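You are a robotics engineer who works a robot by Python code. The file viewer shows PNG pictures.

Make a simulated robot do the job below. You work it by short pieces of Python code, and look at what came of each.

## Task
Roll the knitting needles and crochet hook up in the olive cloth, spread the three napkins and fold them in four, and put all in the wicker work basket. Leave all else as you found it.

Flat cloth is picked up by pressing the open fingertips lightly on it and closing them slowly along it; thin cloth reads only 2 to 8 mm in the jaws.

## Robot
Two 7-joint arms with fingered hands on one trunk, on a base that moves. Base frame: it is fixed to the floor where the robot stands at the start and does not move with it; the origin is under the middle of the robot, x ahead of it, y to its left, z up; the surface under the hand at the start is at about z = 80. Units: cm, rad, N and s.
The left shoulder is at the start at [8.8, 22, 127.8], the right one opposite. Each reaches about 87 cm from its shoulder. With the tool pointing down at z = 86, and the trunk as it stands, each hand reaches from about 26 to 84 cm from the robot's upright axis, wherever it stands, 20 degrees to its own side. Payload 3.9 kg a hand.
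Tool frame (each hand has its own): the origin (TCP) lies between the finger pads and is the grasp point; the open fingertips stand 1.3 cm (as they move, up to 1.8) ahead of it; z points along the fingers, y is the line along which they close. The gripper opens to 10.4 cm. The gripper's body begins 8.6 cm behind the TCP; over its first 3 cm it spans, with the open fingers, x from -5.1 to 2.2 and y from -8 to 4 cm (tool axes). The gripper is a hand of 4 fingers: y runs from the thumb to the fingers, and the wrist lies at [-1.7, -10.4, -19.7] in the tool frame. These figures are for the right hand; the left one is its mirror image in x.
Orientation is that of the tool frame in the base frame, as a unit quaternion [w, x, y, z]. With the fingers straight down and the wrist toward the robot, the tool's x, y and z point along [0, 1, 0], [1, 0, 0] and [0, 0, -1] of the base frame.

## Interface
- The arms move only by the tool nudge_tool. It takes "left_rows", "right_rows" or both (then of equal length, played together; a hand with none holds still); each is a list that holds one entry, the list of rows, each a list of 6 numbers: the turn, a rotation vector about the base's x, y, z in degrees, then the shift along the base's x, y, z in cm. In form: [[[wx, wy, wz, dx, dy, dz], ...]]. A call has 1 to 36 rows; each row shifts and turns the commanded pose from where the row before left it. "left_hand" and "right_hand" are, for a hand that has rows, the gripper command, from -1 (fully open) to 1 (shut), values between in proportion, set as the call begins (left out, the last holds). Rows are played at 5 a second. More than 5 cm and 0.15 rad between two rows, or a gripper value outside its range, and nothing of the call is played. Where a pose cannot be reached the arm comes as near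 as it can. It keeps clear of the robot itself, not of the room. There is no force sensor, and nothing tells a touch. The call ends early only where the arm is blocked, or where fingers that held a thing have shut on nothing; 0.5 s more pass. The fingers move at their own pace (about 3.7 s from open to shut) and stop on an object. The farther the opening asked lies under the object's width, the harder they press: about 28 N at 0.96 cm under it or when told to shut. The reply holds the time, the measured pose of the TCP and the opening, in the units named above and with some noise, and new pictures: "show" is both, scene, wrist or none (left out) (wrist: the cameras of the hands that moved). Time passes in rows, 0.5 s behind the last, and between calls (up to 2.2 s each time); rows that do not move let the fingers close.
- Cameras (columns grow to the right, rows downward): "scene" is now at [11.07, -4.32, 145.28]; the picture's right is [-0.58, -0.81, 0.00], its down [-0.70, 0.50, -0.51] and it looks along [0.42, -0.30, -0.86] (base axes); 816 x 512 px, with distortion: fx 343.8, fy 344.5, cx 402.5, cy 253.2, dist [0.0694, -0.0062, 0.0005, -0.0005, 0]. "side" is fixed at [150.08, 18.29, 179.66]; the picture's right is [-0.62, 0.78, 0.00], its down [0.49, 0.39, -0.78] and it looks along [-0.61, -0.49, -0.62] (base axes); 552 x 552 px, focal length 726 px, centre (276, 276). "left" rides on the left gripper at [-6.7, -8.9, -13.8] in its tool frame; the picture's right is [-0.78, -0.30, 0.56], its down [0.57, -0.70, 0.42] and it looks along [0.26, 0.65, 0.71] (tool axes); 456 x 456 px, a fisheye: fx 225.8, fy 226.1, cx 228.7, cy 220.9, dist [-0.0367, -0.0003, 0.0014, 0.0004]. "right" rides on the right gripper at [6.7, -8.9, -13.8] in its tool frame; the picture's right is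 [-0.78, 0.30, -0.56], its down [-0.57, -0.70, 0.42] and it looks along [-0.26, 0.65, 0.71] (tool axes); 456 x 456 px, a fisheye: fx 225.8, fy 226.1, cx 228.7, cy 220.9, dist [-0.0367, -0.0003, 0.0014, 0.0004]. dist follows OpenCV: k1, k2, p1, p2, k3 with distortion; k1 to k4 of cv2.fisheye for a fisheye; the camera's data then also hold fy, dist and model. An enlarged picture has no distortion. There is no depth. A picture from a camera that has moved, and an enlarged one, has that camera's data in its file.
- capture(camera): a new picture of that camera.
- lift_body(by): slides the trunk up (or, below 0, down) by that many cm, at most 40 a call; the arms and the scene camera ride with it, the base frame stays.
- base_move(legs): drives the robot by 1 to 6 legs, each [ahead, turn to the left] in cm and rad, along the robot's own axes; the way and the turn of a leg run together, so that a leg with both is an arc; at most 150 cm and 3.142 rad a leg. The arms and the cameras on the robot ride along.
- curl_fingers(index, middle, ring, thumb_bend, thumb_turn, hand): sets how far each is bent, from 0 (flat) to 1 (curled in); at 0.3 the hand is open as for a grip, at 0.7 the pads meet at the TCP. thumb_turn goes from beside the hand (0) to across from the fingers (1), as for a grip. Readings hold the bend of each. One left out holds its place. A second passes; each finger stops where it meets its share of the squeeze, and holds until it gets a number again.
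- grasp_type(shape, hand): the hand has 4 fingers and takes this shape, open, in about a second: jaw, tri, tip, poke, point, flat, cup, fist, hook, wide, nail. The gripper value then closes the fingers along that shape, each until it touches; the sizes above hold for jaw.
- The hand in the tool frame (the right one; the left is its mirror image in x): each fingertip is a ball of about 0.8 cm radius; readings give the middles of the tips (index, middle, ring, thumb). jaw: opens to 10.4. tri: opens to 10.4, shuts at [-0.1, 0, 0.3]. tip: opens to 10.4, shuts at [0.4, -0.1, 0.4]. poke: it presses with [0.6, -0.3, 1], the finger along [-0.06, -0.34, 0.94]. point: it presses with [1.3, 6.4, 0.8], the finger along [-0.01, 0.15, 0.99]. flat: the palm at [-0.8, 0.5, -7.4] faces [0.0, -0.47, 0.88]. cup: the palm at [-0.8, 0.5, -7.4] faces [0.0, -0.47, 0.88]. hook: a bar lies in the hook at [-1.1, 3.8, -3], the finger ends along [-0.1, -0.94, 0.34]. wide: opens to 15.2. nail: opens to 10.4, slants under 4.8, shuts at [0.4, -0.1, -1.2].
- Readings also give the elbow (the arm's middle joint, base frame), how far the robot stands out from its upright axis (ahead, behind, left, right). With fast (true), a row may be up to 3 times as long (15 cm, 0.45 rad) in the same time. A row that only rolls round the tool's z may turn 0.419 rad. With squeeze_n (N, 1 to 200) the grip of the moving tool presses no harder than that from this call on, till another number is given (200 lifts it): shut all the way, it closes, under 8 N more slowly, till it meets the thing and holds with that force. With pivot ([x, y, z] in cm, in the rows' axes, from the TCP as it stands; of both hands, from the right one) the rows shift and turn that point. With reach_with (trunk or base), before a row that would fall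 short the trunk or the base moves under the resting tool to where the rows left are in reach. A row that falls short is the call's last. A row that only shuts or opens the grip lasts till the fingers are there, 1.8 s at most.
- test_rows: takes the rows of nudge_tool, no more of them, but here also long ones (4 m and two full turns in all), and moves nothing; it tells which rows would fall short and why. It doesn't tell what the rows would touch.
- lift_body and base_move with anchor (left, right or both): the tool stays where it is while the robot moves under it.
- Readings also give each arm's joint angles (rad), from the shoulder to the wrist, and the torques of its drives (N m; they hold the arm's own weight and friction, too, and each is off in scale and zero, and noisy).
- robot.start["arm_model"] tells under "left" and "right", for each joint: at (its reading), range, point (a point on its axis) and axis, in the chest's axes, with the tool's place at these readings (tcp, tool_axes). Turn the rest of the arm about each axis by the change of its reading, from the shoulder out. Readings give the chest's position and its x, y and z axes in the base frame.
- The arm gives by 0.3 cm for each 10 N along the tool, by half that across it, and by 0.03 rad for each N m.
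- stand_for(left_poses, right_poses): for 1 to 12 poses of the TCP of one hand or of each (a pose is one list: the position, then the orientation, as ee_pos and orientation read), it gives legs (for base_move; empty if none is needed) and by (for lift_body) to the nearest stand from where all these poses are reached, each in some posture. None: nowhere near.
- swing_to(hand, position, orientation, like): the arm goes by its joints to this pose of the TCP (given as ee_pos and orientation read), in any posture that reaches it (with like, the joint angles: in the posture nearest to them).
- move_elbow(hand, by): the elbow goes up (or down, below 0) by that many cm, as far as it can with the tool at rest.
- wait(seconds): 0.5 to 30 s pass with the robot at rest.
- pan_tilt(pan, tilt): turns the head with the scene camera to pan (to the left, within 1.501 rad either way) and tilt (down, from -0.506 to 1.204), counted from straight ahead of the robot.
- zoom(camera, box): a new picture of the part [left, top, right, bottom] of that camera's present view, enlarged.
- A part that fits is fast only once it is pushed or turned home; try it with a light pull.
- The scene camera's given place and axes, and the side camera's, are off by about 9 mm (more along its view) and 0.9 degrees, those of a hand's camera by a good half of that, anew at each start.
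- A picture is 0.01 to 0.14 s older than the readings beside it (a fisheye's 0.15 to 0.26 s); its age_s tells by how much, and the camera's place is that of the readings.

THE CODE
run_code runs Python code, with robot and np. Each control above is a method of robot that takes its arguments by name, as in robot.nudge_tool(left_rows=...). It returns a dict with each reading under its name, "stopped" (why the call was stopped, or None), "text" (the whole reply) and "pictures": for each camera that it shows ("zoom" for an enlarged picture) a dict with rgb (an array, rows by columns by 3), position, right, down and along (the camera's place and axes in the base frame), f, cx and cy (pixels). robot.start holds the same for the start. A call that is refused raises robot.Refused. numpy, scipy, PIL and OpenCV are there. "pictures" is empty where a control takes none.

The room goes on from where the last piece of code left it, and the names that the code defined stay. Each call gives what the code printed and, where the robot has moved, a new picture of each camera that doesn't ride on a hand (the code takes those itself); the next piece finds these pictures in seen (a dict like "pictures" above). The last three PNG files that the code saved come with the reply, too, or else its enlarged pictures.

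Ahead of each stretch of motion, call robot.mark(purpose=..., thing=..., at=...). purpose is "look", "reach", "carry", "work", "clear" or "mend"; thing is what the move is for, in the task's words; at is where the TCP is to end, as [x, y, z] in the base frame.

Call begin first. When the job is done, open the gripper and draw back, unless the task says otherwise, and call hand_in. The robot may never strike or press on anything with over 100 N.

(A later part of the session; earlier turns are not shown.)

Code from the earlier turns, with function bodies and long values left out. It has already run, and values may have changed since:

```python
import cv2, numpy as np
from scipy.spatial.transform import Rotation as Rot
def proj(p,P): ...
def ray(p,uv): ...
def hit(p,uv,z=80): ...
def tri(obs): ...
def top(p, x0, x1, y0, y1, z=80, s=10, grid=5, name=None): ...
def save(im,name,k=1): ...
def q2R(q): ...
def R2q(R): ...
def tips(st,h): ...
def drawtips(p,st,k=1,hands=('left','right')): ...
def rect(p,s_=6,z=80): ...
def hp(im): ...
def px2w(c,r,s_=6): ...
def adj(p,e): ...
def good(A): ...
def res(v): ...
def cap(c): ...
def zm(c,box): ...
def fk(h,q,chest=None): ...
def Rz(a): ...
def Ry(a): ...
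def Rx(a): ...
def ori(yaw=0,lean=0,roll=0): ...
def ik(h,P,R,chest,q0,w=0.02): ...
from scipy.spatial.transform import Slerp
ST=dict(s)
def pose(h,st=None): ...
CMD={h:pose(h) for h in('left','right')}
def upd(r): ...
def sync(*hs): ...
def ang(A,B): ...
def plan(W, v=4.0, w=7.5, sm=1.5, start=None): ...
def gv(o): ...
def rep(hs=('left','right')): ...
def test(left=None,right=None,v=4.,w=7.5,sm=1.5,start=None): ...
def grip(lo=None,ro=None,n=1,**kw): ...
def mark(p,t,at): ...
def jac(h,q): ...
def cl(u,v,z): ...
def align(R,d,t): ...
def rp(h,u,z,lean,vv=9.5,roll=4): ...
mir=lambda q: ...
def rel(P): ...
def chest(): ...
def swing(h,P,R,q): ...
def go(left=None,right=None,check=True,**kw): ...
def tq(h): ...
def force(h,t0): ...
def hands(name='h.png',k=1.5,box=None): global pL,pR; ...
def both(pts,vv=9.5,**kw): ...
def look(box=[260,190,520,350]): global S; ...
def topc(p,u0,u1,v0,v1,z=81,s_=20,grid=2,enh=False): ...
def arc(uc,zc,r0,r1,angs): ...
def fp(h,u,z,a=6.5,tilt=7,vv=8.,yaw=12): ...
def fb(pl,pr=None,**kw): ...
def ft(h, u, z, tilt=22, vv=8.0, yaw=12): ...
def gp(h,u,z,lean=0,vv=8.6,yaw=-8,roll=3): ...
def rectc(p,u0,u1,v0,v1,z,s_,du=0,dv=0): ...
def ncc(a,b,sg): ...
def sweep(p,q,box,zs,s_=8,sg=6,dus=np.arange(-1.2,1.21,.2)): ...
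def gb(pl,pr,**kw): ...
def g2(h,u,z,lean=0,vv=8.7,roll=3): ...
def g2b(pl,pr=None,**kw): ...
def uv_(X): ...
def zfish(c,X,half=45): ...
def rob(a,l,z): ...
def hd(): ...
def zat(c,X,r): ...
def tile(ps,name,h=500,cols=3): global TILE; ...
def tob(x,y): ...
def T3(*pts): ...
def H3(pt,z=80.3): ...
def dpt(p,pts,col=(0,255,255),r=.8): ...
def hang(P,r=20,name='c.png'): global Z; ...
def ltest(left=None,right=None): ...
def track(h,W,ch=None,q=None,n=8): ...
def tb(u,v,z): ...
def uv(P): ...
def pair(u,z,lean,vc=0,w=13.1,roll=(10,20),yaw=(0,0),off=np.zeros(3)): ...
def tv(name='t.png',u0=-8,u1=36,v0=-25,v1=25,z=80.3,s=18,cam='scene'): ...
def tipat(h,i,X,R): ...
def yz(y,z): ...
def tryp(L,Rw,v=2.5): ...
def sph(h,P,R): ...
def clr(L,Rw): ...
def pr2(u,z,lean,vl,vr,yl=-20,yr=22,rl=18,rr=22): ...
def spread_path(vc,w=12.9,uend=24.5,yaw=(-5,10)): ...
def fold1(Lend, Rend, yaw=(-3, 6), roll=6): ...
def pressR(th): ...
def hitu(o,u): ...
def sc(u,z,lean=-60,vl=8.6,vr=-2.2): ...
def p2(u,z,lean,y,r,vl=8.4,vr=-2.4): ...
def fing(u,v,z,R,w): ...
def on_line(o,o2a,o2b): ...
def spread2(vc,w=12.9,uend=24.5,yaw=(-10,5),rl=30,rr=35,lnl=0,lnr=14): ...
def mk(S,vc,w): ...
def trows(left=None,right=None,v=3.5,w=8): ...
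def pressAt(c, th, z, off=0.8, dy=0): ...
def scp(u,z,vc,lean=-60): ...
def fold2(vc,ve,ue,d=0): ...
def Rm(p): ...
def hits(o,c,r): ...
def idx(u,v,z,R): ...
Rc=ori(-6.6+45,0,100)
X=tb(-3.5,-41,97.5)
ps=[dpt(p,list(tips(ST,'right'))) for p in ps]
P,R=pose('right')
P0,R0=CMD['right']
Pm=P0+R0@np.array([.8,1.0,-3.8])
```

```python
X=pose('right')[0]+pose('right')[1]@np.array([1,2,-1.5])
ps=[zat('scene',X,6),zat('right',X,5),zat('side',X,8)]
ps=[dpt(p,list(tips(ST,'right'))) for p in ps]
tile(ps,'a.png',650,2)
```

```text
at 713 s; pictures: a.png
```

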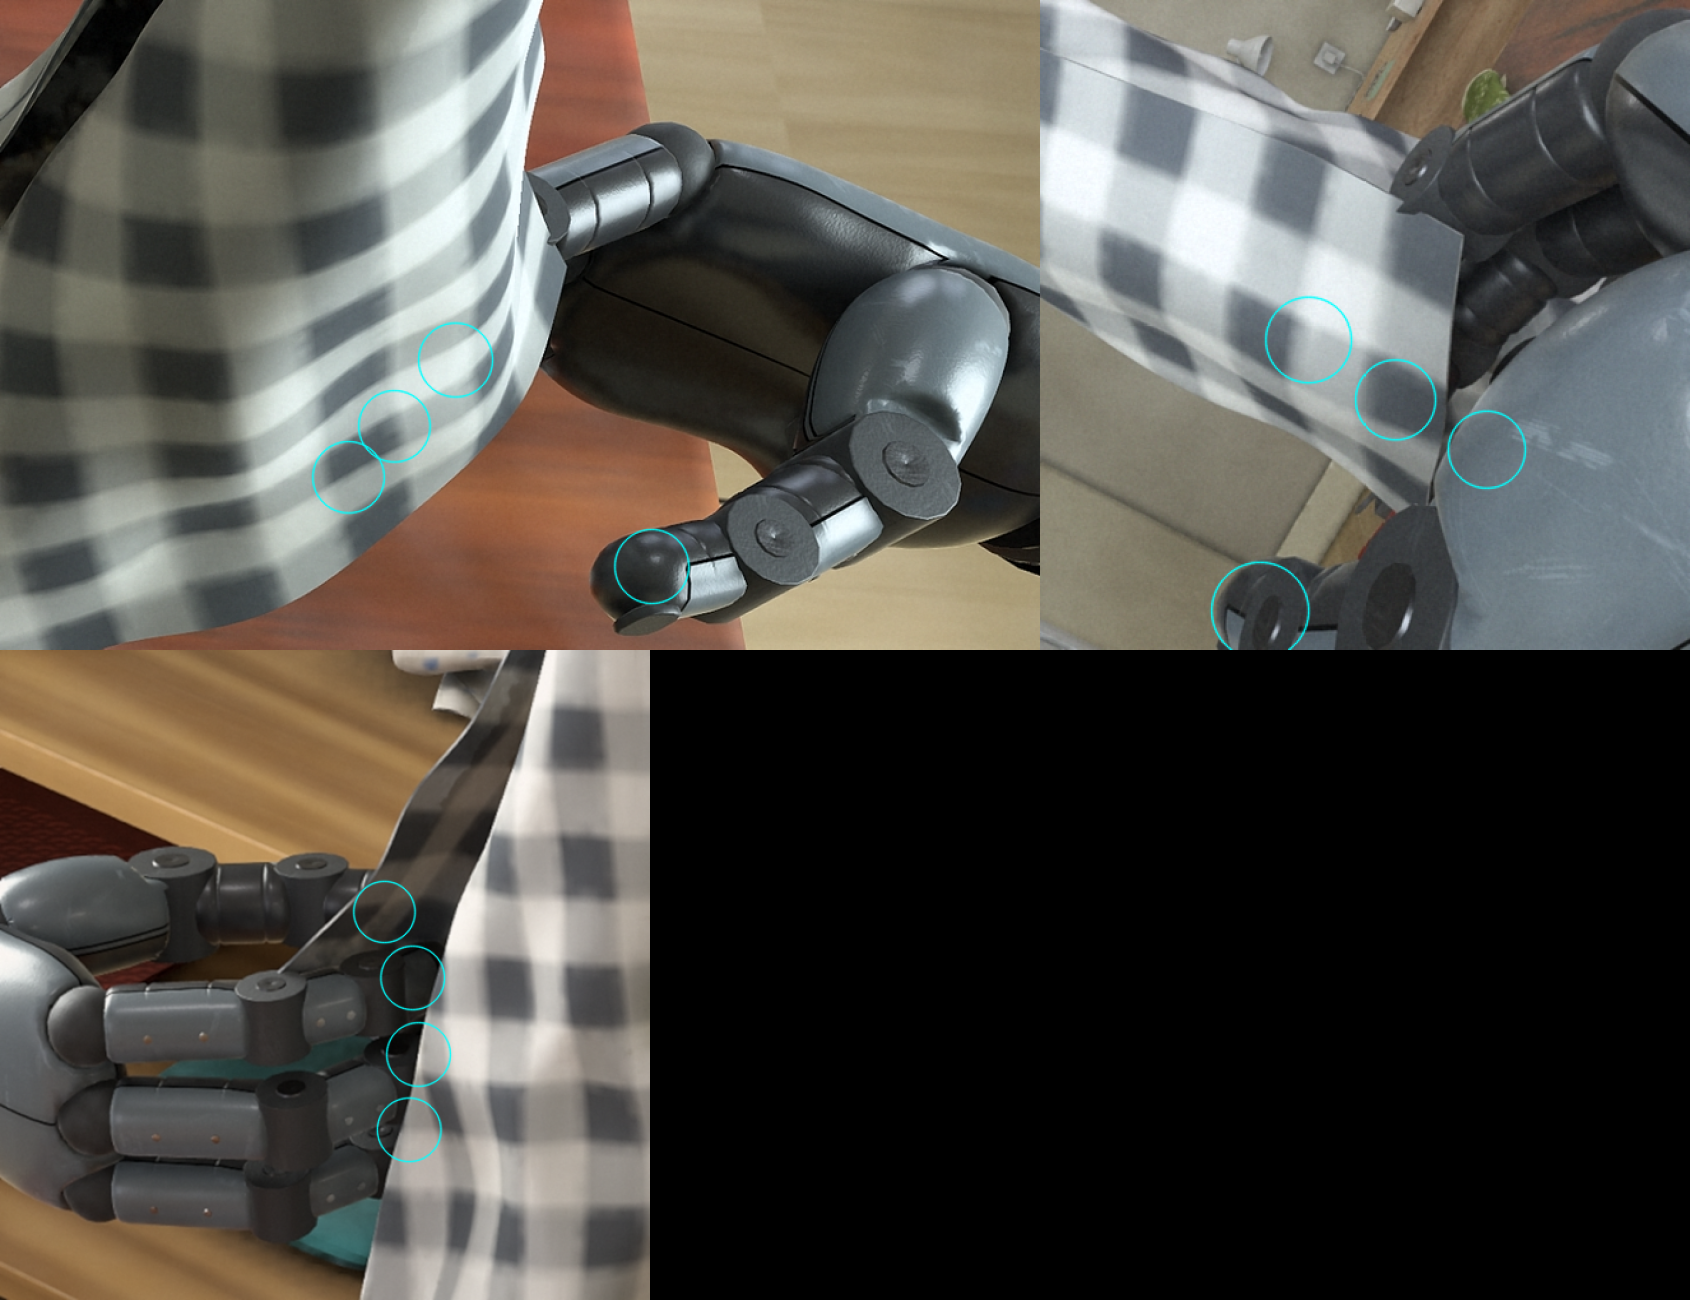

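```python
import inspect
rep()
P,R=pose('right')
tp=tips(ST,'right')
ps=[dpt(zat('scene',P,10),tp),dpt(cap('right'),tp),dpt(zat('side',P+[0,0,8],22),tp),dpt(cap('scene'),tp)]
tile(ps,'a.png',600,2)
```

```text
left [ 21.37 -42.79 124.9 ] err [ 0.09 -0.02 -0.1 ] 0.2 gap 0.0 lowtip 123.36 q [ 1.3   0.26 -0.48  1.47  2.09 -1.77 -1.65] elb [ 19.18  -6.1  122.4 ]
right [ 19.16 -52.23  98.45] err [-0.02 -0.09 -0.01] 0.4 gap 3.27 lowtip 94.48 q [ 0.96  1.11 -2.06  1.18  0.44  1.73  2.15] elb [  0.9  -69.8  120.21]
at 713 s; pictures: a.png
```

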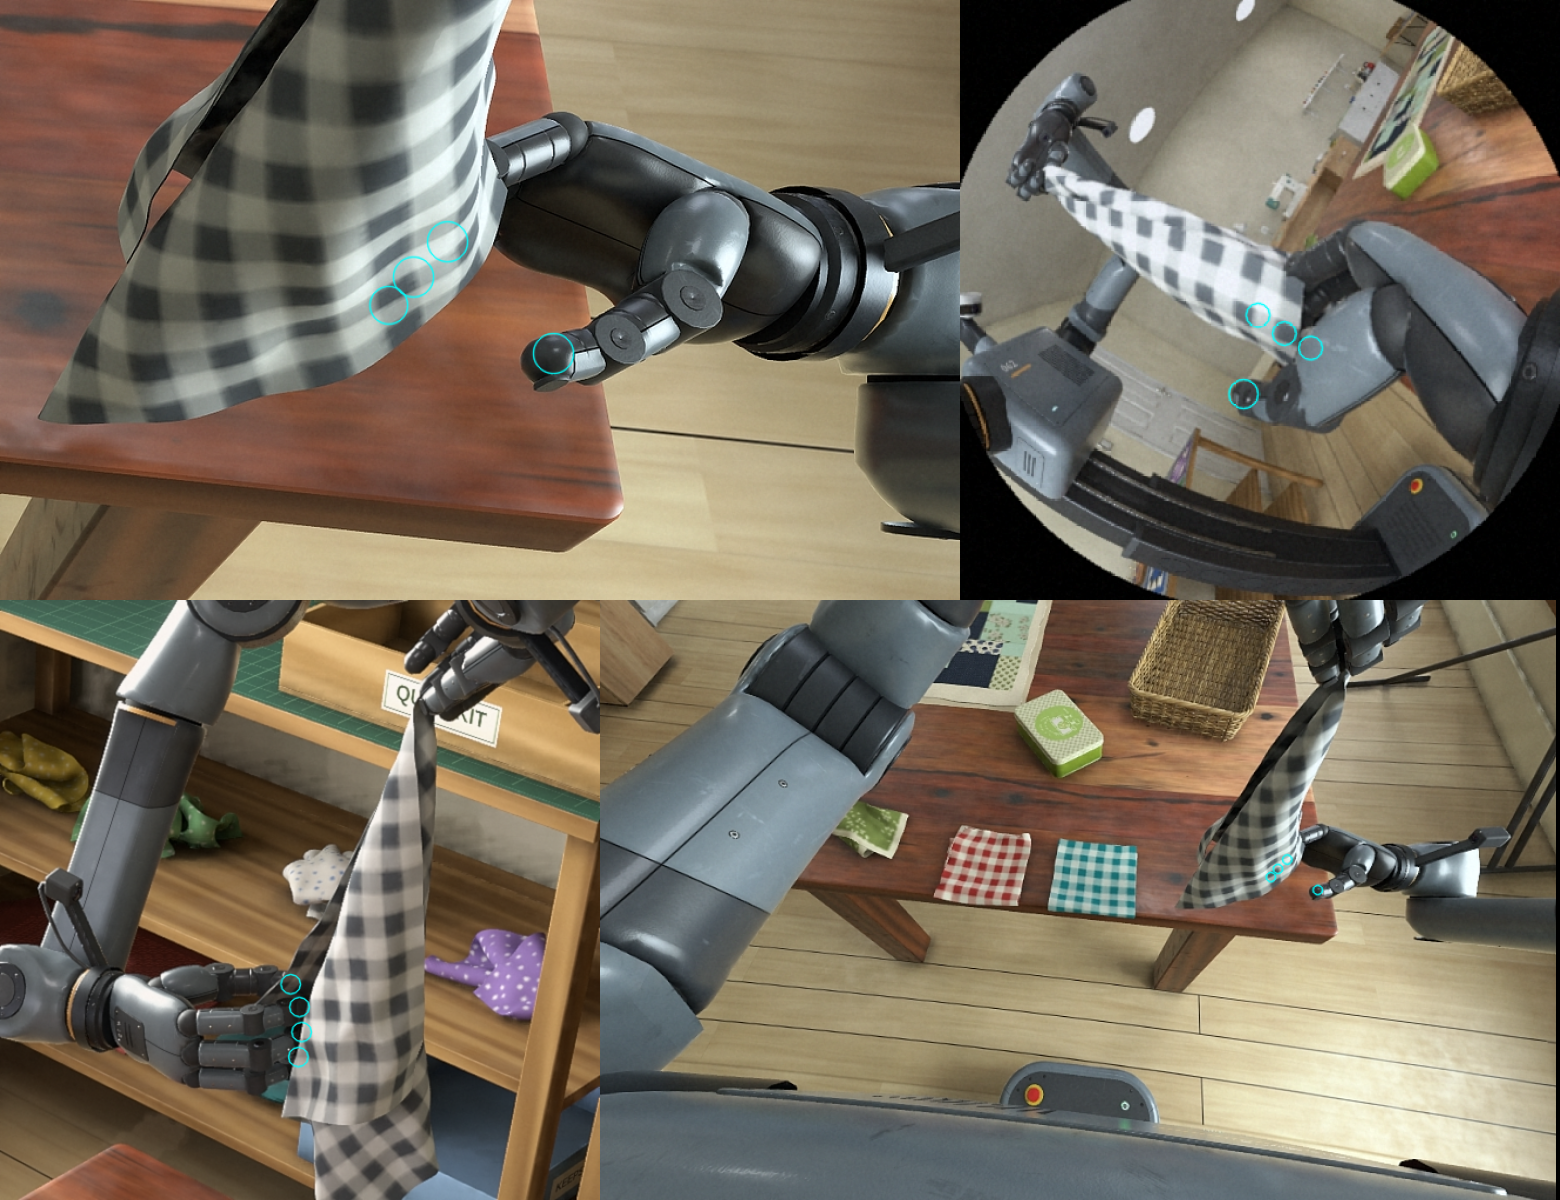

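```python
ps=[dpt(zat('scene',P+R@[1,2,-2],5),tp),dpt(zat('right',P+R@[1,2,-2],5),tp),dpt(zat('side',P+R@[1,2,-2],8),tp),dpt(zat('left',P+R@[1,2,-2],12),tp)]
tile(ps,'a.png',600,2)
```

```text
at 713 s; pictures: a.png
```

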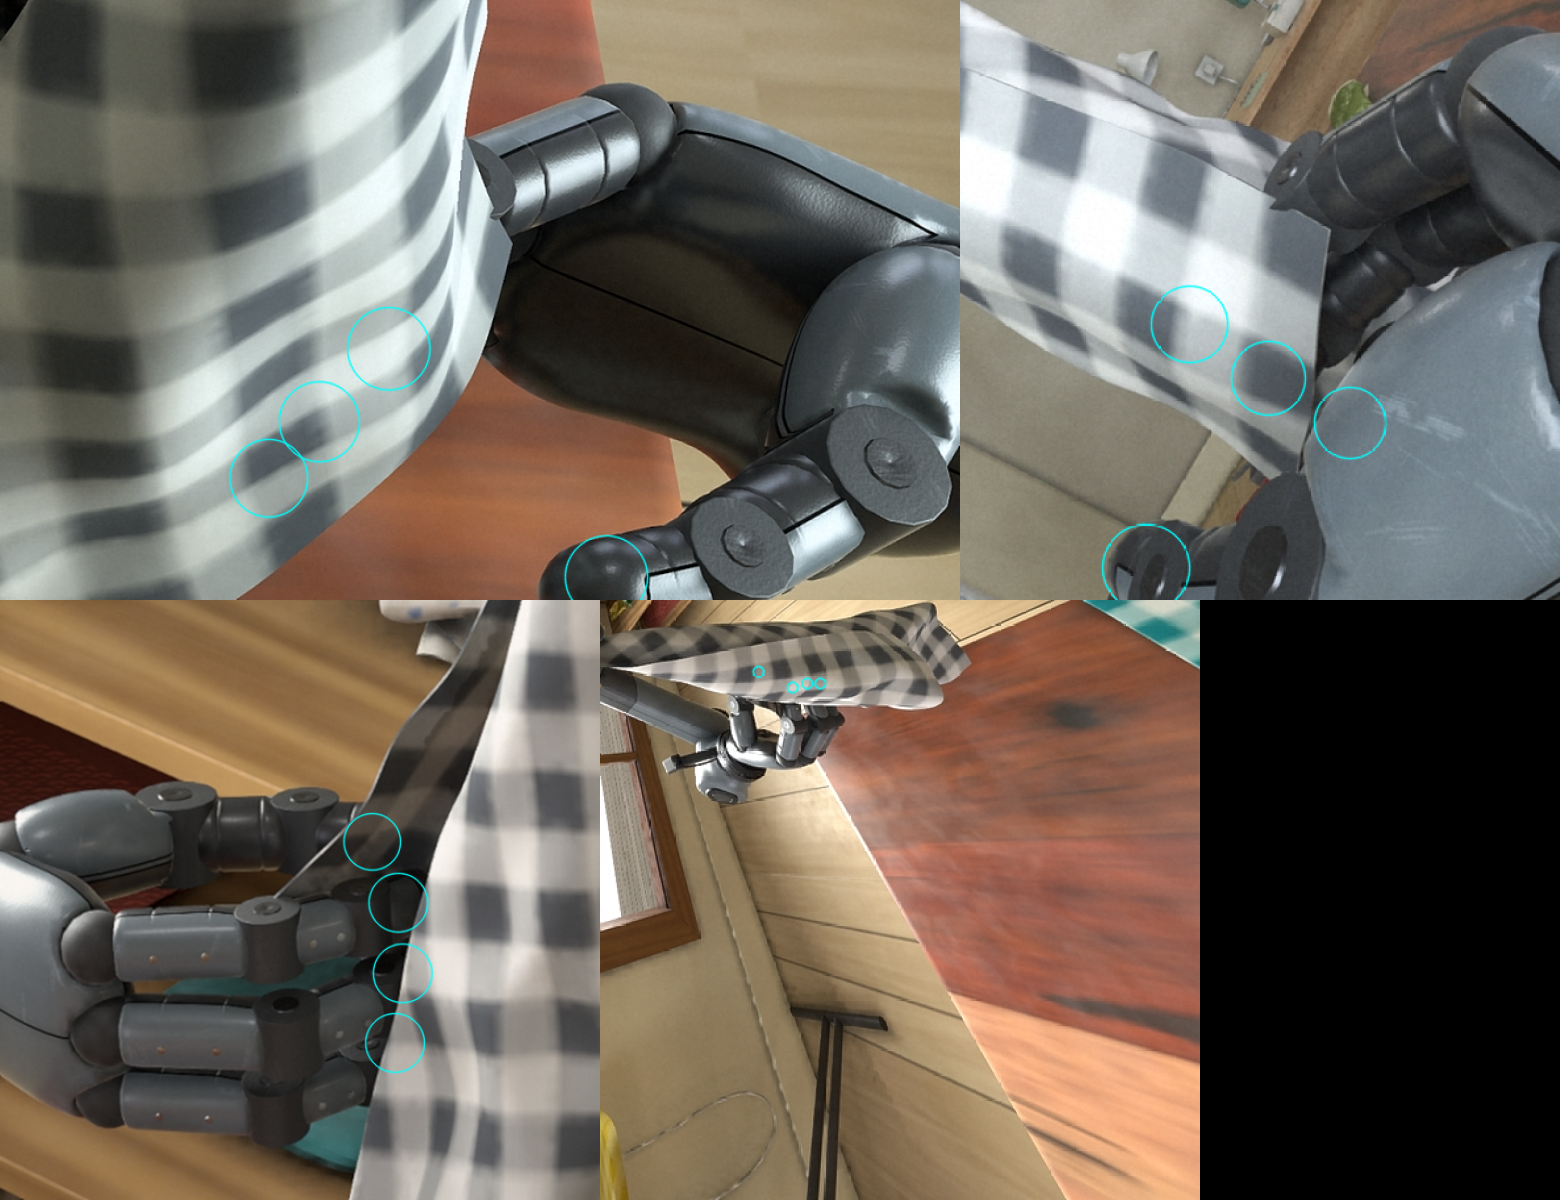

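```python
X=T3((512,242),(1330,230));print(X)
X0=X[0] if isinstance(X,tuple) else X
print(R.T@(np.array(X0)-P))
print(np.array(ST['right_fingertips']))
print(uv(P),uv(pose('left')[0]))
```

```text
(array([ 23.63, -53.67,  98.65]), [0.02, 0.02])
[ 0.88  2.6  -3.82]
[[ 0.93  2.48  0.4 ]
 [-1.19  2.51  0.35]
 [-3.22  2.53 -0.03]
 [ 0.03 -2.48  0.27]]
[ -1.02 -44.64  98.45] [  0.09 -35.01 124.9 ]
at 713 s; pictures: none, as the robot has not moved
```

```python
Pn=CMD['right'][0]+R@[.25,0,-1.1]
mark('reach','grey napkin, second corner',Pn)
go(right=[(Pn,None)],ro=0,v=.5,post=5,squeeze_n=15)
P,R=pose('right');tp=tips(ST,'right')
print(np.array(ST['right_fingertips']))
ps=[dpt(zat('scene',P+R@[1,0,-1],6),tp),dpt(zat('right',P+R@[1,0,-1],6),tp),dpt(zat('side',P+R@[1,0,-1],9),tp)]
tile(ps,'a.png',600,2)
```

```text
right [ 19.86 -53.1   98.48] err [-0.03 -0.08 -0.03] 0.4 gap 0.0 lowtip 94.82 q [ 0.96  1.09 -2.06  1.12  0.45  1.77  2.17] elb [  1.22 -69.4  119.69]
[[ 0.65  0.24  0.43]
 [-1.08  0.14  0.4 ]
 [-2.92  0.02  0.06]
 [ 0.08 -0.9   0.27]]
at 716 s; pictures: scene, side, a.png
```

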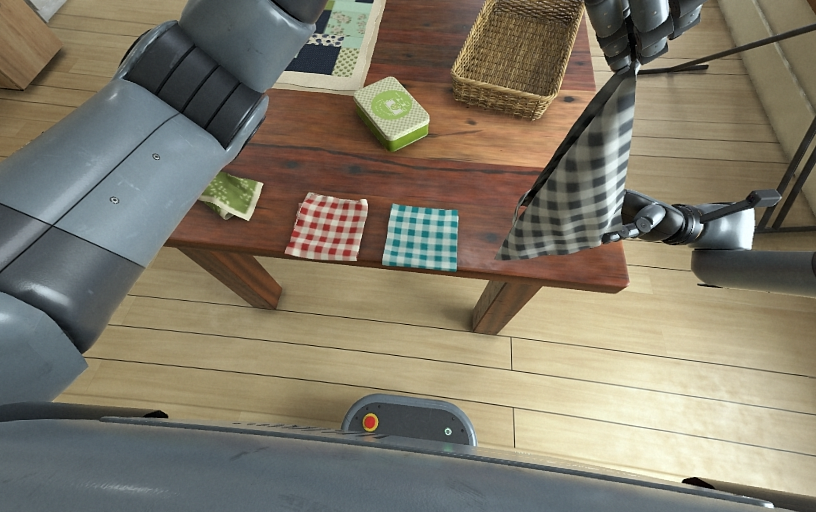

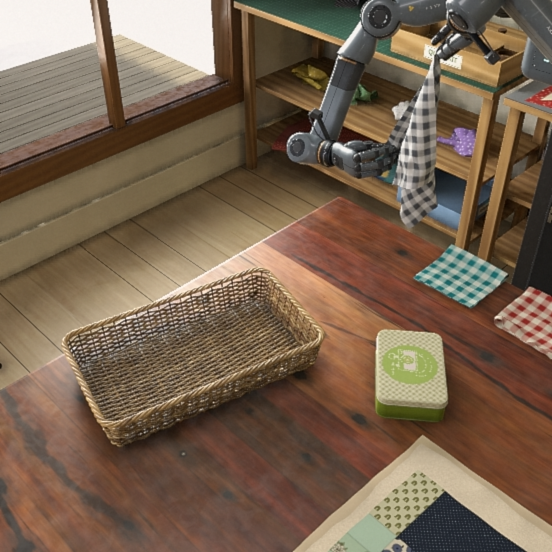

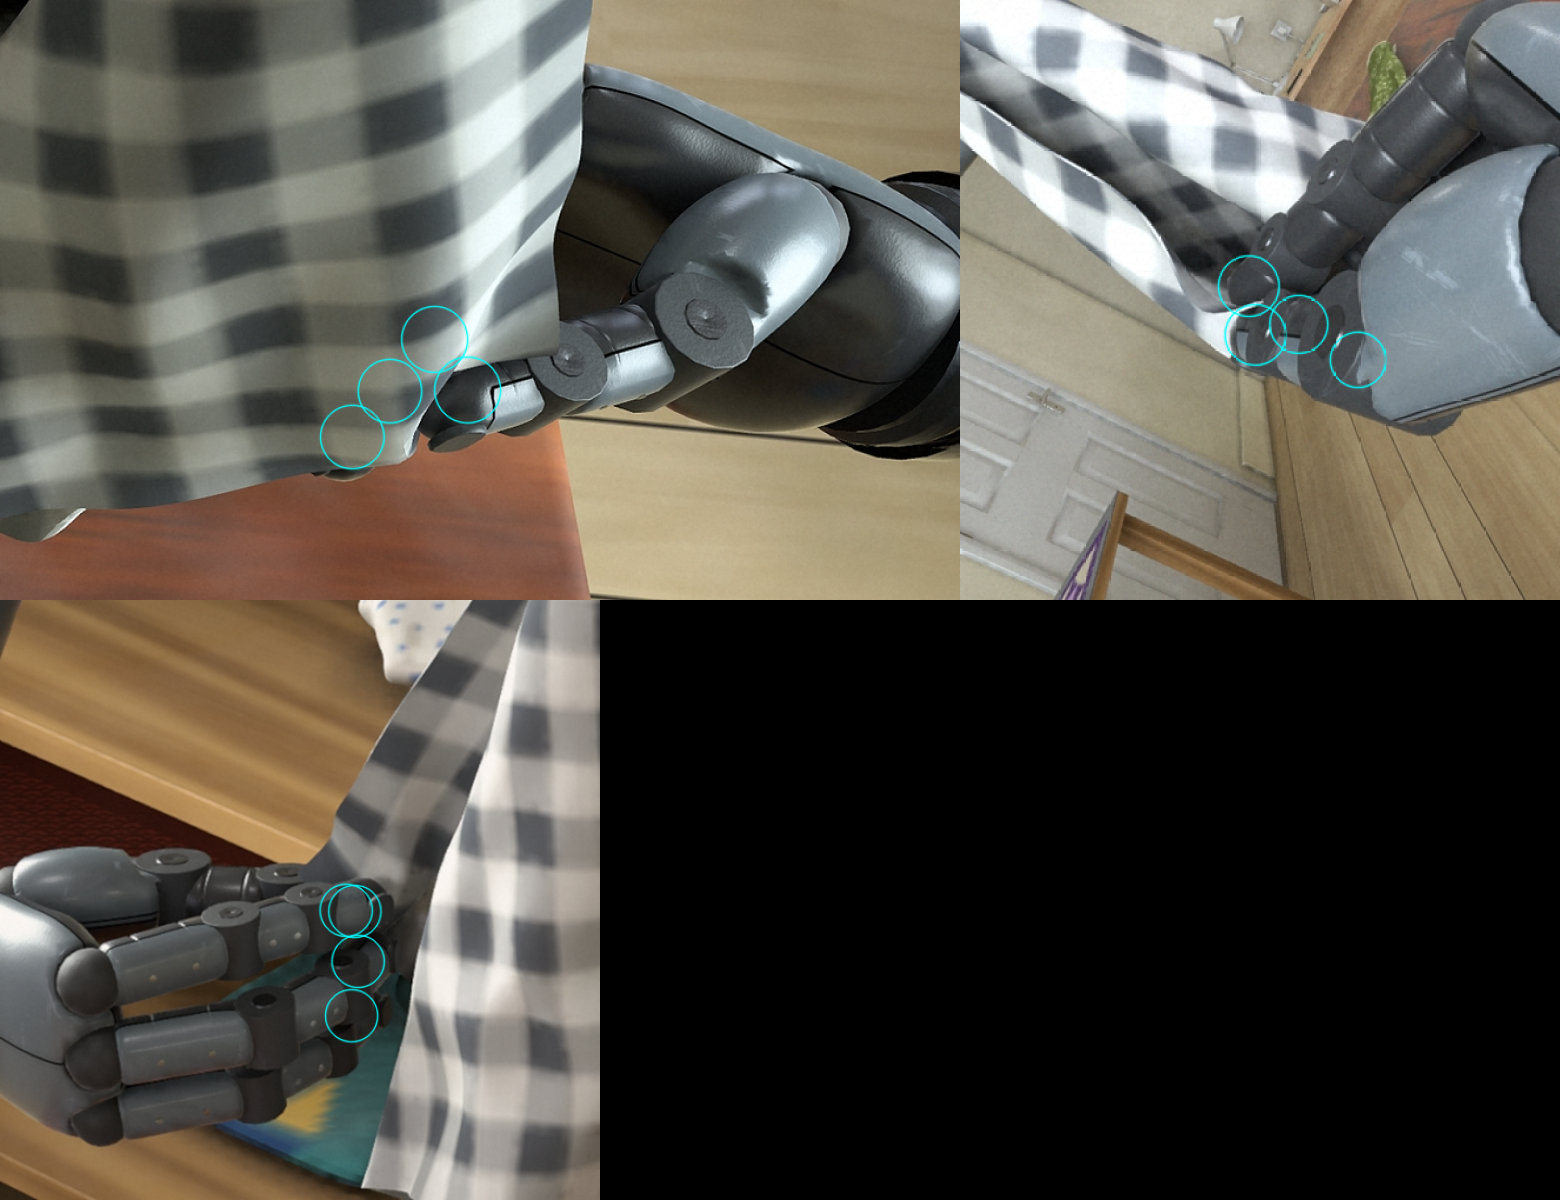

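```python
rep()
vc=-43.7
print(uv(pose('right')[0]),uv(pose('left')[0]),np.linalg.norm(pose('right')[0]-pose('left')[0]))
L1=[(tb(0.5,-33.5,123),ori(-150,-4,22)),(tb(1.5,-32,120.5),ori(-110,0,4)),(tb(2.5,-31.2,118),ori(-65,5,-12)),(tb(3.5,vc+13,115),ori(-22,8,-26))]
R1=[(tb(0,-49,103),ori(30,2,88)),(tb(1,-53,107),ori(20,6,72)),(tb(2.3,-55.6,111),ori(8,10,54)),(tb(3.5,vc-13,115),ori(-1.6,14,35))]
print([round(float(np.linalg.norm(a[0]-b[0])),1) for a,b in zip(L1,R1)],clr(L1,R1))
S=[(-2.5,109.5,(-14,14,26),(5,26,26)),(-2.5,102,(-14,10,24),(5,26,22)),(7,88.5,(-14,0,14),(5,8,14)),(16,85,(-14,-6,10),(5,0,8)),(24,82.8,(-14,-8,7),(5,-5,6)),(24.5,82,(-14,-8,7),(5,-5,6))]
L2,R2=mk(S,vc,13)
print('L');track('left',L1+L2);print('R');track('right',R1+R2)
print(robot.start['arm_model']['left'].keys() if isinstance(robot.start['arm_model']['left'],dict) else '')
print([j['range'] for j in robot.start['arm_model']['left']['joints']] if 'joints' in robot.start['arm_model']['left'] else robot.start['arm_model']['left'])
```

```text
left [ 21.37 -42.79 124.89] err [ 0.09 -0.02 -0.11] 0.2 gap 0.0 lowtip 123.35 q [ 1.3   0.26 -0.48  1.47  2.09 -1.77 -1.65] elb [ 19.18  -6.1  122.4 ]
right [ 19.86 -53.1   98.48] err [-0.03 -0.08 -0.03] 0.4 gap 0.0 lowtip 94.82 q [ 0.96  1.09 -2.06  1.12  0.45  1.77  2.17] elb [  1.22 -69.4  119.69]
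[ -0.22 -45.43  98.48] [  0.09 -35.01 124.89] 28.39127154602273
[25.3, 25.0, 25.4, 26.0] [26.2, 24.2, 24.5, 26.1]
L
[ 1.29  0.42 -0.61  1.76  1.87 -1.54 -1.06] 0.0
[ 1.32  0.52 -0.74  1.86  1.66 -1.43 -0.29] 0.0
[ 1.28  0.59 -0.83  1.97  1.41 -1.39  0.58] 0.0
[ 1.11  0.64 -0.89  2.16  1.01 -1.41  1.47] 0.0
[ 1.    0.64 -0.99  2.29  0.94 -1.45  1.61] 0.0
[ 0.9   0.65 -1.17  2.26  0.66 -1.32  1.6 ] 0.0
[ 0.86  0.51 -1.39  1.79  0.32 -1.04  1.51] 0.0
[ 0.92  0.37 -1.41  1.4   0.25 -0.83  1.46] 0.0
[ 1.02  0.16 -1.44  0.92  0.36 -0.61  1.36] 0.0
[ 1.02  0.13 -1.45  0.85  0.37 -0.57  1.35] 0.0
R
[ 1.08  1.41 -2.06  1.39  0.37  1.54  2.15] 0.0
[ 1.23  1.7  -2.04  1.56  0.2   1.3   2.25] 0.0
[ 1.37  1.95 -1.95  1.7  -0.12  1.04  2.52] 0.0
[ 1.46  2.05 -1.74  1.75 -0.62  1.    2.98] 0.0
[ 0.47  2.15 -0.91  1.86 -0.62  0.97  2.98] 0.0
[ 0.11  2.05 -0.66  1.84 -0.73  0.82  2.98] 0.01
[ 0.8   1.62 -1.5   1.62 -0.94  0.35  2.86] 0.0
[ 0.85  1.36 -1.51  1.32 -1.02  0.24  2.84] 0.0
[ 0.8   1.07 -1.35  0.94 -0.91  0.27  2.59] 0.0
[ 0.79  1.03 -1.33  0.89 -0.89  0.28  2.55] 0.0
dict_keys(['at', 'range', 'point', 'axis', 'slides', 'tcp', 'tool_axes'])
{'at': [1.10602, 0.63338, -1.42297, 2.24065, 0.50719, -1.69087, 1.79961], 'range': [[-1.15192, 2.96706], [-0.40143, 2.56563], [-2.56563, 2.56563], [0.03491, 2.51327], [-2.86234, 2.86234], [-2.00713, 2.00713], [-3.00197, 3.00197]], 'point': [[6.98, 15.37, 0.01], [8.82, 21.99, 1.09], [16.15, 25.79, -1.58], [34.3, 32.0, -8.68], [34.25, 20.81, -10.31], [33.35, -2.99, -7.51], [36.66, -2.99, -11.9]], 'axis': [[0.0, -0.9554, -0.2954], [0.4482, -0.2641, 0.8541], [-0.8447, -0.4378, 0.3079], [-0.4002, 0.1346, -0.9065], [0.2458, 0.9687, 0.0353], [-0.7786, 0.219, -0.588], [-0.6026, 0.0002, 0.798]], 'slides': [False, False, False, False, False, False, False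], 'tcp': [43.82, -4.7, -27.15], 'tool_axes': [[-0.0062, 1.0, -0.005], [1.0, 0.0062, 0.001], [0.001, -0.0049, -1.0]]}
at 716 s; pictures: none, as the robot has not moved
```

```python
for yr,rr in((-10,0),(-20,0),(20,0),(-8,10)):
    R1=[(tb(0,-49,103),ori(27+yr*.2,2,88)),(tb(1,-53,107),ori(14+yr*.5,6,72)),(tb(2.3,-55.6,111),ori(3+yr*.8,10,54+rr*.5)),(tb(3.5,vc-13,115),ori(-6.6+yr,14,35+rr))]
    S=[(-2.5,109.5,(-14,14,26),(yr,16,26+rr)),(-2.5,102,(-14,10,24),(yr,12,22+rr)),(7,88.5,(-14,0,14),(yr,0,14+rr)),(16,85,(-14,-6,10),(yr*.7,-6,8+rr)),(24,82.8,(-14,-8,7),(yr*.6,-8,6+rr*.5)),(24.5,82,(-14,-8,7),(yr*.6,-8,6+rr*.5))]
    L2,R2=mk(S,vc,13)
    print('R',yr,rr);track('right',R1+R2)
```

```text
R -10 0
[ 1.07  1.46 -2.05  1.47  0.41  1.47  2.13] 0.0
[ 1.19  1.83 -2.03  1.73  0.3   1.11  2.22] 0.0
[ 1.26  2.09 -1.87  1.88 -0.07  0.81  2.59] 0.0
[ 0.51  2.27 -0.97  1.93 -0.28  0.7   2.98] 0.01
[ 0.51  2.4  -1.11  2.13 -0.36  0.57  2.89] 0.0
[ 0.44  2.26 -1.18  2.15 -0.46  0.31  2.82] 0.0
[-1.13  2.39  0.2   1.85 -0.46 -0.22  2.98] 3.17
[-1.13  2.55  0.21  1.75 -0.41 -0.26  2.98] 8.74
[-1.13  2.55  0.26  1.67 -0.42 -0.23  2.98] 14.95
[-1.13  2.55  0.26  1.67 -0.42 -0.23  2.98] 15.89
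R -20 0
[ 1.06  1.49 -2.04  1.5   0.43  1.44  2.12] 0.0
[ 1.17  1.88 -2.02  1.81  0.35  1.03  2.2 ] 0.0
[ 1.19  2.16 -1.83  1.99 -0.01  0.66  2.6 ] 0.0
[ 0.38  2.42 -0.92  2.06 -0.1   0.53  2.98] 0.0
[ 0.38  2.52 -1.05  2.23 -0.19  0.43  2.9 ] 0.0
[ 0.26  2.35 -1.06  2.25 -0.29  0.15  2.85] 0.0
[-1.13  2.44  0.17  1.89 -0.27 -0.31  2.98] 2.31
[-1.13  2.55  0.2   1.77 -0.31 -0.29  2.98] 8.51
[-1.13  2.55  0.25  1.69 -0.31 -0.25  2.96] 14.83
[-1.13  2.55  0.25  1.69 -0.31 -0.25  2.95] 15.77
R 20 0
[ 1.08  1.4  -2.06  1.37  0.36  1.56  2.16] 0.0
[ 1.24  1.66 -2.05  1.5   0.18  1.36  2.25] 0.0
[ 1.41  1.83 -1.98  1.55 -0.15  1.22  2.45] 0.0
[ 1.57  1.92 -1.85  1.6  -0.57  1.17  2.74] 0.0
[ 1.52  2.1  -1.87  1.85 -0.78  1.05  2.73] 0.0
[ 1.45  2.06 -2.02  1.9  -0.74  0.77  2.54] 0.0
[ 1.    1.63 -1.86  1.71 -0.    0.27  1.72] 0.01
[ 0.82  1.38 -1.59  1.48  0.12  0.09  1.59] 0.0
[ 0.91  1.11 -1.67  1.1   0.19  0.14  1.6 ] 0.0
[ 0.91  1.07 -1.67  1.04  0.2   0.16  1.59] 0.0
R -8 10
[ 1.07  1.46 -2.05  1.46  0.41  1.47  2.13] 0.0
[ 1.19  1.82 -2.03  1.71  0.29  1.13  2.23] 0.0
[ 1.27  2.05 -1.92  1.85  0.03  0.87  2.52] 0.0
[ 1.04  2.17 -1.48  1.9  -0.32  0.77  2.98] 0.01
[ 0.98  2.29 -1.55  2.06 -0.45  0.68  2.91] 0.0
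[ 0.99  2.19 -1.74  2.09 -0.41  0.43  2.69] 0.0
[ 0.23  1.64 -1.04  1.87  0.2  -0.05  1.84] 0.0
[ 0.53  1.37 -1.24  1.57  0.22 -0.11  1.69] 0.0
[ 0.79  1.13 -1.46  1.25  0.33 -0.13  1.59] 0.0
[ 0.79  1.09 -1.47  1.19  0.33 -0.12  1.58] 0.0
at 716 s; pictures: none, as the robot has not moved
```

```python
ch0=chest();print(ch0)
def chdz(dz): return (ch0[0]+[0,0,dz],)+tuple(ch0[1:])
for dz,yr,rr in((-10,10,0),(-10,15,-8),(0,15,-10),(0,20,15)):
    R1=[(tb(0,-49,103),ori(30+yr*.2,2,88)),(tb(1,-53,107),ori(20+yr*.5,6,72)),(tb(2.3,-55.6,111),ori(8+yr*.8,10,54+rr*.5)),(tb(3.5,vc-13,115),ori(-6.6+yr+5,14,35+rr))]
    S=[(-2.5,109.5,(-14,14,26),(yr+3,20,26+rr)),(-2.5,102,(-14,10,24),(yr,20,22+rr)),(7,88.5,(-14,0,14),(yr,8,14+rr)),(16,85,(-14,-6,10),(yr*.7,0,8+rr)),(24,82.8,(-14,-8,7),(yr*.6,-3,6+rr*.5)),(24.5,82,(-14,-8,7),(yr*.6,-3,6+rr*.5))]
    L2,R2=mk(S,vc,13)
    print('R',dz,yr,rr);track('right',R1+R2,chdz(dz))
print('L');track('left',L1+L2,chdz(-10))
```

```text
(array([-20.21, -22.98, 126.64]), array([[ 0.99,  0.1 ,  0.  ],
       [-0.1 ,  0.99, -0.  ],
       [-0.  ,  0.  ,  1.  ]]))
R -10 10 0
[ 1.25  1.61 -2.01  1.56  0.28  1.54  2.35] 0.0
[ 1.38  1.81 -1.95  1.57  0.07  1.42  2.49] 0.0
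[ 1.52  1.95 -1.83  1.57 -0.25  1.32  2.72] 0.0
[ 1.49  1.96 -1.51  1.55 -0.63  1.34  2.98] 0.09
[ 1.15  2.15 -1.28  1.81 -0.72  1.25  2.98] 0.0
[ 1.09  2.15 -1.37  1.91 -0.8   1.04  2.97] 0.0
[ 0.97  1.8  -1.48  1.73 -0.92  0.56  2.84] 0.0
[ 1.02  1.55 -1.52  1.49 -1.09  0.4   2.96] 0.0
[ 1.03  1.28 -1.49  1.15 -1.05  0.4   2.87] 0.0
[ 1.02  1.25 -1.48  1.11 -1.03  0.4   2.84] 0.0
R -10 15 -8
[ 1.25  1.6  -2.01  1.54  0.27  1.55  2.35] 0.0
[ 1.39  1.78 -1.96  1.53  0.06  1.46  2.48] 0.0
[ 1.55  1.91 -1.83  1.54 -0.31  1.36  2.69] 0.0
[ 1.7   1.93 -1.65  1.54 -0.75  1.39  2.92] 0.0
[ 1.63  2.1  -1.62  1.82 -0.95  1.35  2.98] 0.01
[ 1.46  2.11 -1.63  1.92 -1.02  1.13  2.98] 0.01
[ 1.3   1.79 -1.79  1.76 -1.09  0.55  2.87] 0.0
[ 1.51  1.51 -2.11  1.53 -1.09  0.27  2.98] 0.01
[ 1.26  1.28 -1.86  1.2  -0.81  0.29  2.72] 0.0
[ 1.23  1.25 -1.84  1.16 -0.79  0.29  2.69] 0.0
R 0 15 -10
[ 1.09  1.38 -2.06  1.34  0.34  1.59  2.16] 0.0
[ 1.25  1.61 -2.06  1.44  0.15  1.42  2.25] 0.0
[ 1.45  1.85 -1.98  1.57 -0.23  1.2   2.46] 0.0
[ 1.62  1.94 -1.81  1.66 -0.75  1.15  2.8 ] 0.0
[ 1.57  2.08 -1.82  1.9  -1.01  1.09  2.9 ] 0.0
[ 1.49  2.02 -1.91  1.93 -1.11  0.86  2.94] 0.0
[ 1.24  1.6  -1.97  1.65 -1.01  0.29  2.78] 0.0
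[ 1.27  1.32 -2.06  1.38 -1.06  0.09  2.95] 0.0
[ 0.95  1.08 -1.6   0.96 -0.81  0.24  2.55] 0.0
[ 0.92  1.04 -1.57  0.9  -0.79  0.25  2.51] 0.0
R 0 20 15
[ 1.09  1.36 -2.06  1.33  0.34  1.6   2.17] 0.0
[ 1.26  1.58 -2.06  1.41  0.14  1.46  2.24] 0.0
[ 1.39  1.73 -2.03  1.44 -0.04  1.36  2.4 ] 0.0
[ 1.54  1.83 -1.96  1.48 -0.29  1.3   2.62] 0.0
[ 1.52  1.99 -1.98  1.7  -0.54  1.18  2.67] 0.0
[ 1.43  1.93 -2.07  1.73 -0.52  0.96  2.56] 0.0
[ 1.1   1.51 -1.98  1.45 -0.03  0.63  1.99] 0.0
[ 0.98  1.29 -1.83  1.22  0.15  0.48  1.83] 0.0
[ 1.01  1.03 -1.86  0.9   0.17  0.39  1.83] 0.0
[ 1.    0.98 -1.87  0.83  0.19  0.42  1.82] 0.0
L
[ 1.52  0.42 -0.52  1.58  2.   -1.62 -1.01] 0.0
[ 1.56  0.54 -0.69  1.71  1.84 -1.5  -0.28] 0.0
[ 1.55  0.66 -0.81  1.84  1.67 -1.42  0.59] 0.0
[ 1.45  0.79 -0.9   2.1   1.36 -1.36  1.52] 0.0
[ 1.38  0.8  -0.95  2.28  1.32 -1.38  1.7 ] 0.0
[ 1.27  0.79 -1.14  2.34  1.02 -1.3   1.74] 0.0
[ 1.17  0.65 -1.44  1.99  0.57 -1.11  1.63] 0.0
[ 1.19  0.53 -1.49  1.66  0.48 -0.94  1.55] 0.0
[ 1.23  0.37 -1.52  1.27  0.55 -0.77  1.42] 0.0
[ 1.23  0.35 -1.53  1.22  0.55 -0.75  1.41] 0.0
at 716 s; pictures: none, as the robot has not moved
```

```python
R1=[(tb(0,-49,103),ori(33,2,88)),(tb(1,-53,107),ori(28,6,74)),(tb(2.3,-55.6,111),ori(22,10,60)),(tb(3.5,vc-13,115),ori(16,14,46))]
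S=[(-2.5,109.5,(-16,14,26),(20,18,38)),(-2.5,102,(-16,10,24),(18,18,35)),(7,88.5,(-16,0,14),(17,6,27)),(16,85,(-15,-6,10),(13,0,21)),(24,82.9,(-14,-8,7),(11,-3,14)),(24.5,82.3,(-14,-8,7),(11,-3,14))]
L2,R2=mk(S,vc,13)
def f1(a,E,yaw,roll):
    Sx=[(.07,86.5,-5),(.24,90.3,-14),(.49,92,-24),(.73,90,-33),(.89,86.5,-40),(.95,84.2,-44),(1,82.7,-53)]
    a=np.array(a,float);E=np.array(E,float)
    return [(tb(*(a+(E-a)*f),z),ori(-6.6+yaw,l,roll)) for f,z,l in Sx]
RF=f1((24.5,vc-13),(-2,vc-13),8,12);LF=f1((24.5,vc+13),(-2,vc+13),-12,-6)
RP=[(tb(-6.5,vc-13,84),RF[-1][1]),(tb(-3,vc-8,92),ori(30,-25,10)),pressAt((3.5,vc),91,88)]+[pressAt((u,vc),th,81) for u,th in((3.5,91),(9,80),(12.6,58),(13.6,35),(13.2,14),(12.1,-7))]
print('R');track('right',R1+R2+RF+RP)
print('L');track('left',L1+L2+LF)
```

```text
R
[ 1.09  1.38 -2.06  1.34  0.34  1.59  2.16] 0.0
[ 1.24  1.59 -2.06  1.42  0.18  1.45  2.25] 0.0
[ 1.4   1.76 -2.02  1.48 -0.06  1.32  2.42] 0.0
[ 1.54  1.87 -1.93  1.52 -0.36  1.25  2.66] 0.0
[ 1.51  2.04 -1.95  1.76 -0.58  1.11  2.69] 0.0
[ 1.43  1.97 -2.06  1.77 -0.53  0.9   2.56] 0.0
[ 1.09  1.55 -1.97  1.53  0.02  0.52  1.94] 0.0
[ 1.    1.31 -1.85  1.27  0.16  0.41  1.82] 0.0
[ 1.02  1.04 -1.88  0.92  0.2   0.38  1.82] 0.0
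[ 1.01  1.   -1.88  0.86  0.21  0.4   1.82] 0.0
[ 1.05  1.22 -1.83  1.21  0.14  0.2   1.84] 0.0
[ 0.56  1.42 -1.21  1.55  0.07  0.05  1.63] 0.0
[-0.19  1.29 -0.41  1.77 -0.12  0.03  1.45] 0.0
[-0.51  0.93 -0.12  1.82 -0.26  0.18  1.21] 0.0
[-0.6   0.68 -0.05  1.75 -0.3   0.39  1.  ] 0.0
[-0.59  0.57 -0.04  1.66 -0.29  0.53  0.88] 0.0
[-0.56  0.45 -0.02  1.51 -0.24  0.76  0.73] 0.0
[-0.7   0.44  0.01  1.61 -0.25  0.8   0.73] 0.0
[-0.67  1.29 -0.09  1.91 -0.37  0.51  1.34] 0.0
[ 0.52  1.18 -0.9   1.44 -1.11  1.11  1.59] 0.0
[ 0.49  1.05 -0.95  1.27 -1.13  1.07  1.47] 0.0
[ 0.57  0.96 -0.94  1.11 -1.12  1.02  1.57] 0.0
[ 0.55  0.98 -0.94  1.14 -1.15  0.77  1.9 ] 0.0
[ 0.57  1.08 -1.05  1.3  -1.35  0.46  2.5 ] 0.0
[ 0.11  0.61 -0.15  1.49 -2.37  0.87  2.98] 0.0
[-0.02  0.1   0.24  1.68 -2.84  1.02  2.98] 1.42
L
[ 1.29  0.42 -0.61  1.76  1.87 -1.54 -1.06] 0.0
[ 1.32  0.52 -0.74  1.86  1.66 -1.43 -0.29] 0.0
[ 1.28  0.59 -0.83  1.97  1.41 -1.39  0.58] 0.0
[ 1.11  0.64 -0.89  2.16  1.01 -1.41  1.47] 0.0
[ 1.01  0.64 -0.98  2.28  0.96 -1.43  1.57] 0.0
[ 0.9   0.65 -1.16  2.26  0.68 -1.31  1.56] 0.0
[ 0.86  0.51 -1.38  1.79  0.33 -1.01  1.46] 0.0
[ 0.91  0.37 -1.4   1.4   0.26 -0.82  1.42] 0.0
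[ 1.01  0.16 -1.42  0.92  0.35 -0.62  1.34] 0.0
[ 1.02  0.13 -1.43  0.86  0.36 -0.59  1.33] 0.0
[ 1.05  0.24 -1.39  1.11  0.43 -0.81  1.32] 0.0
[ 0.95  0.38 -1.38  1.46  0.11 -0.95  1.51] 0.0
[ 0.82  0.46 -1.43  1.71 -0.24 -1.1   1.67] 0.0
[ 0.7   0.46 -1.56  1.75 -0.6  -1.19  1.84] 0.0
[ 0.62  0.43 -1.67  1.65 -0.87 -1.26  2.  ] 0.0
[ 0.58  0.39 -1.73  1.54 -0.99 -1.3   2.11] 0.0
[ 0.56  0.32 -1.8   1.37 -1.16 -1.39  2.25] 0.0
at 716 s; pictures: none, as the robot has not moved
```

```python
def trk(h,W,ch=None,q=None,prev=None,n=6):
    ch=ch or chest();q=np.array(ST[h+'_joint angles']) if q is None else q;prev=prev or CMD[h];Q=[];E=[]
    for p in W:
        sl=Slerp([0,1],Rot.from_matrix([prev[1],p[1]]))
        for t in np.linspace(0,1,n+1)[1:]:
            q,e=ik(h,prev[0]*(1-t)+np.array(p[0])*t,sl(t).as_matrix(),ch,q,w=.3);Q.append(q);E.append(e)
        prev=(np.array(p[0],float),p[1])
    return np.array(Q),np.array(E)
for dz in (0,-10,-18):
    Q0,E0=trk('right',R1+R2,chdz(dz))
    for yaw,roll in((8,12),(15,15),(20,20),(25,15),(12,25),(-5,0),(0,-10)):
        RF=f1((24.5,vc-13),(-2,vc-13),yaw,roll)
        Q,E=trk('right',RF,chdz(dz),Q0[-1],R2[-1])
        print(dz,yaw,roll,'q6min',np.abs(Q[:,5]).min().round(2),'path',np.abs(np.diff(Q,axis=0)).sum(0).round(1),'end',Q[-1].round(2),E.max().round(2))
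```

```text
0 8 12 q6min 0.02 path [1.7 1.4 1.8 1.2 0.5 1.1 1.1] end [-0.56  0.45 -0.02  1.51 -0.25  0.76  0.73] 0.01
0 15 15 q6min 0.2 path [1.7 1.  1.7 1.2 0.4 0.9 1.3] end [-0.48  0.86 -0.36  1.49  0.26  0.87  0.52] 0.0
0 20 20 q6min 0.45 path [1.1 0.9 0.9 1.3 0.8 1.1 1.5] end [-0.03  1.29 -1.14  1.48  0.84  1.17  0.31] 0.0
0 25 15 q6min 0.44 path [1.1 0.9 0.9 1.3 0.9 1.1 1.5] end [-0.02  1.3  -1.14  1.49  0.83  1.17  0.27] 0.0
0 12 25 q6min 0.38 path [1.2 0.9 1.2 1.3 0.9 1.1 1.5] end [-0.2   1.21 -0.9   1.49  0.77  1.1   0.37] 0.0
0 -5 0 q6min 0.04 path [1.  1.  0.6 1.3 1.5 1.8 1. ] end [ 0.49  1.3  -1.92  1.61 -1.21 -1.54  2.87] 0.0
0 0 -10 q6min 0.01 path [1.1 0.9 0.6 1.4 1.4 1.9 1. ] end [ 0.66  1.24 -2.15  1.64 -1.06 -1.67  2.76] 0.0
-10 8 12 q6min 0.03 path [2.2 1.7 2.2 1.1 0.7 0.9 1.4] end [-0.7   0.48  0.11  1.84 -0.39  0.61  0.98] 0.02
-10 15 15 q6min 0.2 path [1.2 1.  1.2 1.3 1.8 1.3 2.1] end [ 0.04  1.71 -1.25  2.02  1.26  1.15 -0.  ] 0.02
-10 20 20 q6min 0.45 path [0.8 0.9 0.7 1.2 1.2 1.2 1.9] end [ 0.43  1.68 -1.68  1.89  1.11  1.25  0.19] 0.0
-10 25 15 q6min 0.45 path [0.8 0.9 0.6 1.2 1.2 1.2 1.9] end [ 0.47  1.69 -1.72  1.89  1.09  1.24  0.15] 0.0
-10 12 25 q6min 0.38 path [0.9 1.  0.8 1.2 1.3 1.2 1.9] end [ 0.31  1.68 -1.55  1.92  1.17  1.24  0.18] 0.01
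-10 -5 0 q6min 0.01 path [1.4 1.3 0.7 1.2 2.6 2.  2.3] end [ 1.07  1.5  -2.5   1.96 -1.14 -1.62  2.86] 1.96
-10 0 -10 q6min 0.0 path [1.4 1.3 0.6 1.4 2.9 2.1 2.6] end [ 1.07  1.47 -2.5   1.99 -1.07 -1.68  2.72] 3.72
-18 8 12 q6min 0.01 path [2.1 1.7 1.3 1.4 2.6 1.8 3.2] end [ 1.37  2.05 -2.55  2.33  1.4   1.07 -0.15] 0.4
-18 15 15 q6min 0.26 path [0.7 1.  1.1 1.3 1.9 1.3 2.5] end [ 0.96  1.99 -2.14  2.23  1.24  1.13  0.05] 0.01
-18 20 20 q6min 0.5 path [0.6 1.  0.9 1.2 1.7 1.2 2.2] end [ 0.63  1.94 -1.8   2.1   1.09  1.19  0.26] 0.0
-18 25 15 q6min 0.5 path [0.5 1.  0.9 1.2 1.7 1.2 2.3] end [ 0.68  1.94 -1.85  2.1   1.06  1.18  0.23] 0.0
-18 12 25 q6min 0.41 path [0.7 1.  0.9 1.2 1.8 1.2 2.3] end [ 0.58  1.94 -1.77  2.15  1.18  1.2   0.23] 0.01
-18 -5 0 q6min 0.09 path [3.8 1.9 3.8 1.3 2.1 1.8 0.5] end [-0.31  1.9  -0.88  2.21 -1.23 -1.31  2.77] 4.28
-18 0 -10 q6min 0.14 path [3.8 2.1 3.6 1.4 2.7 1.9 0.9] end [-0.41  1.85 -0.77  2.23 -1.19 -1.33  2.59] 5.62
at 716 s; pictures: none, as the robot has not moved
```

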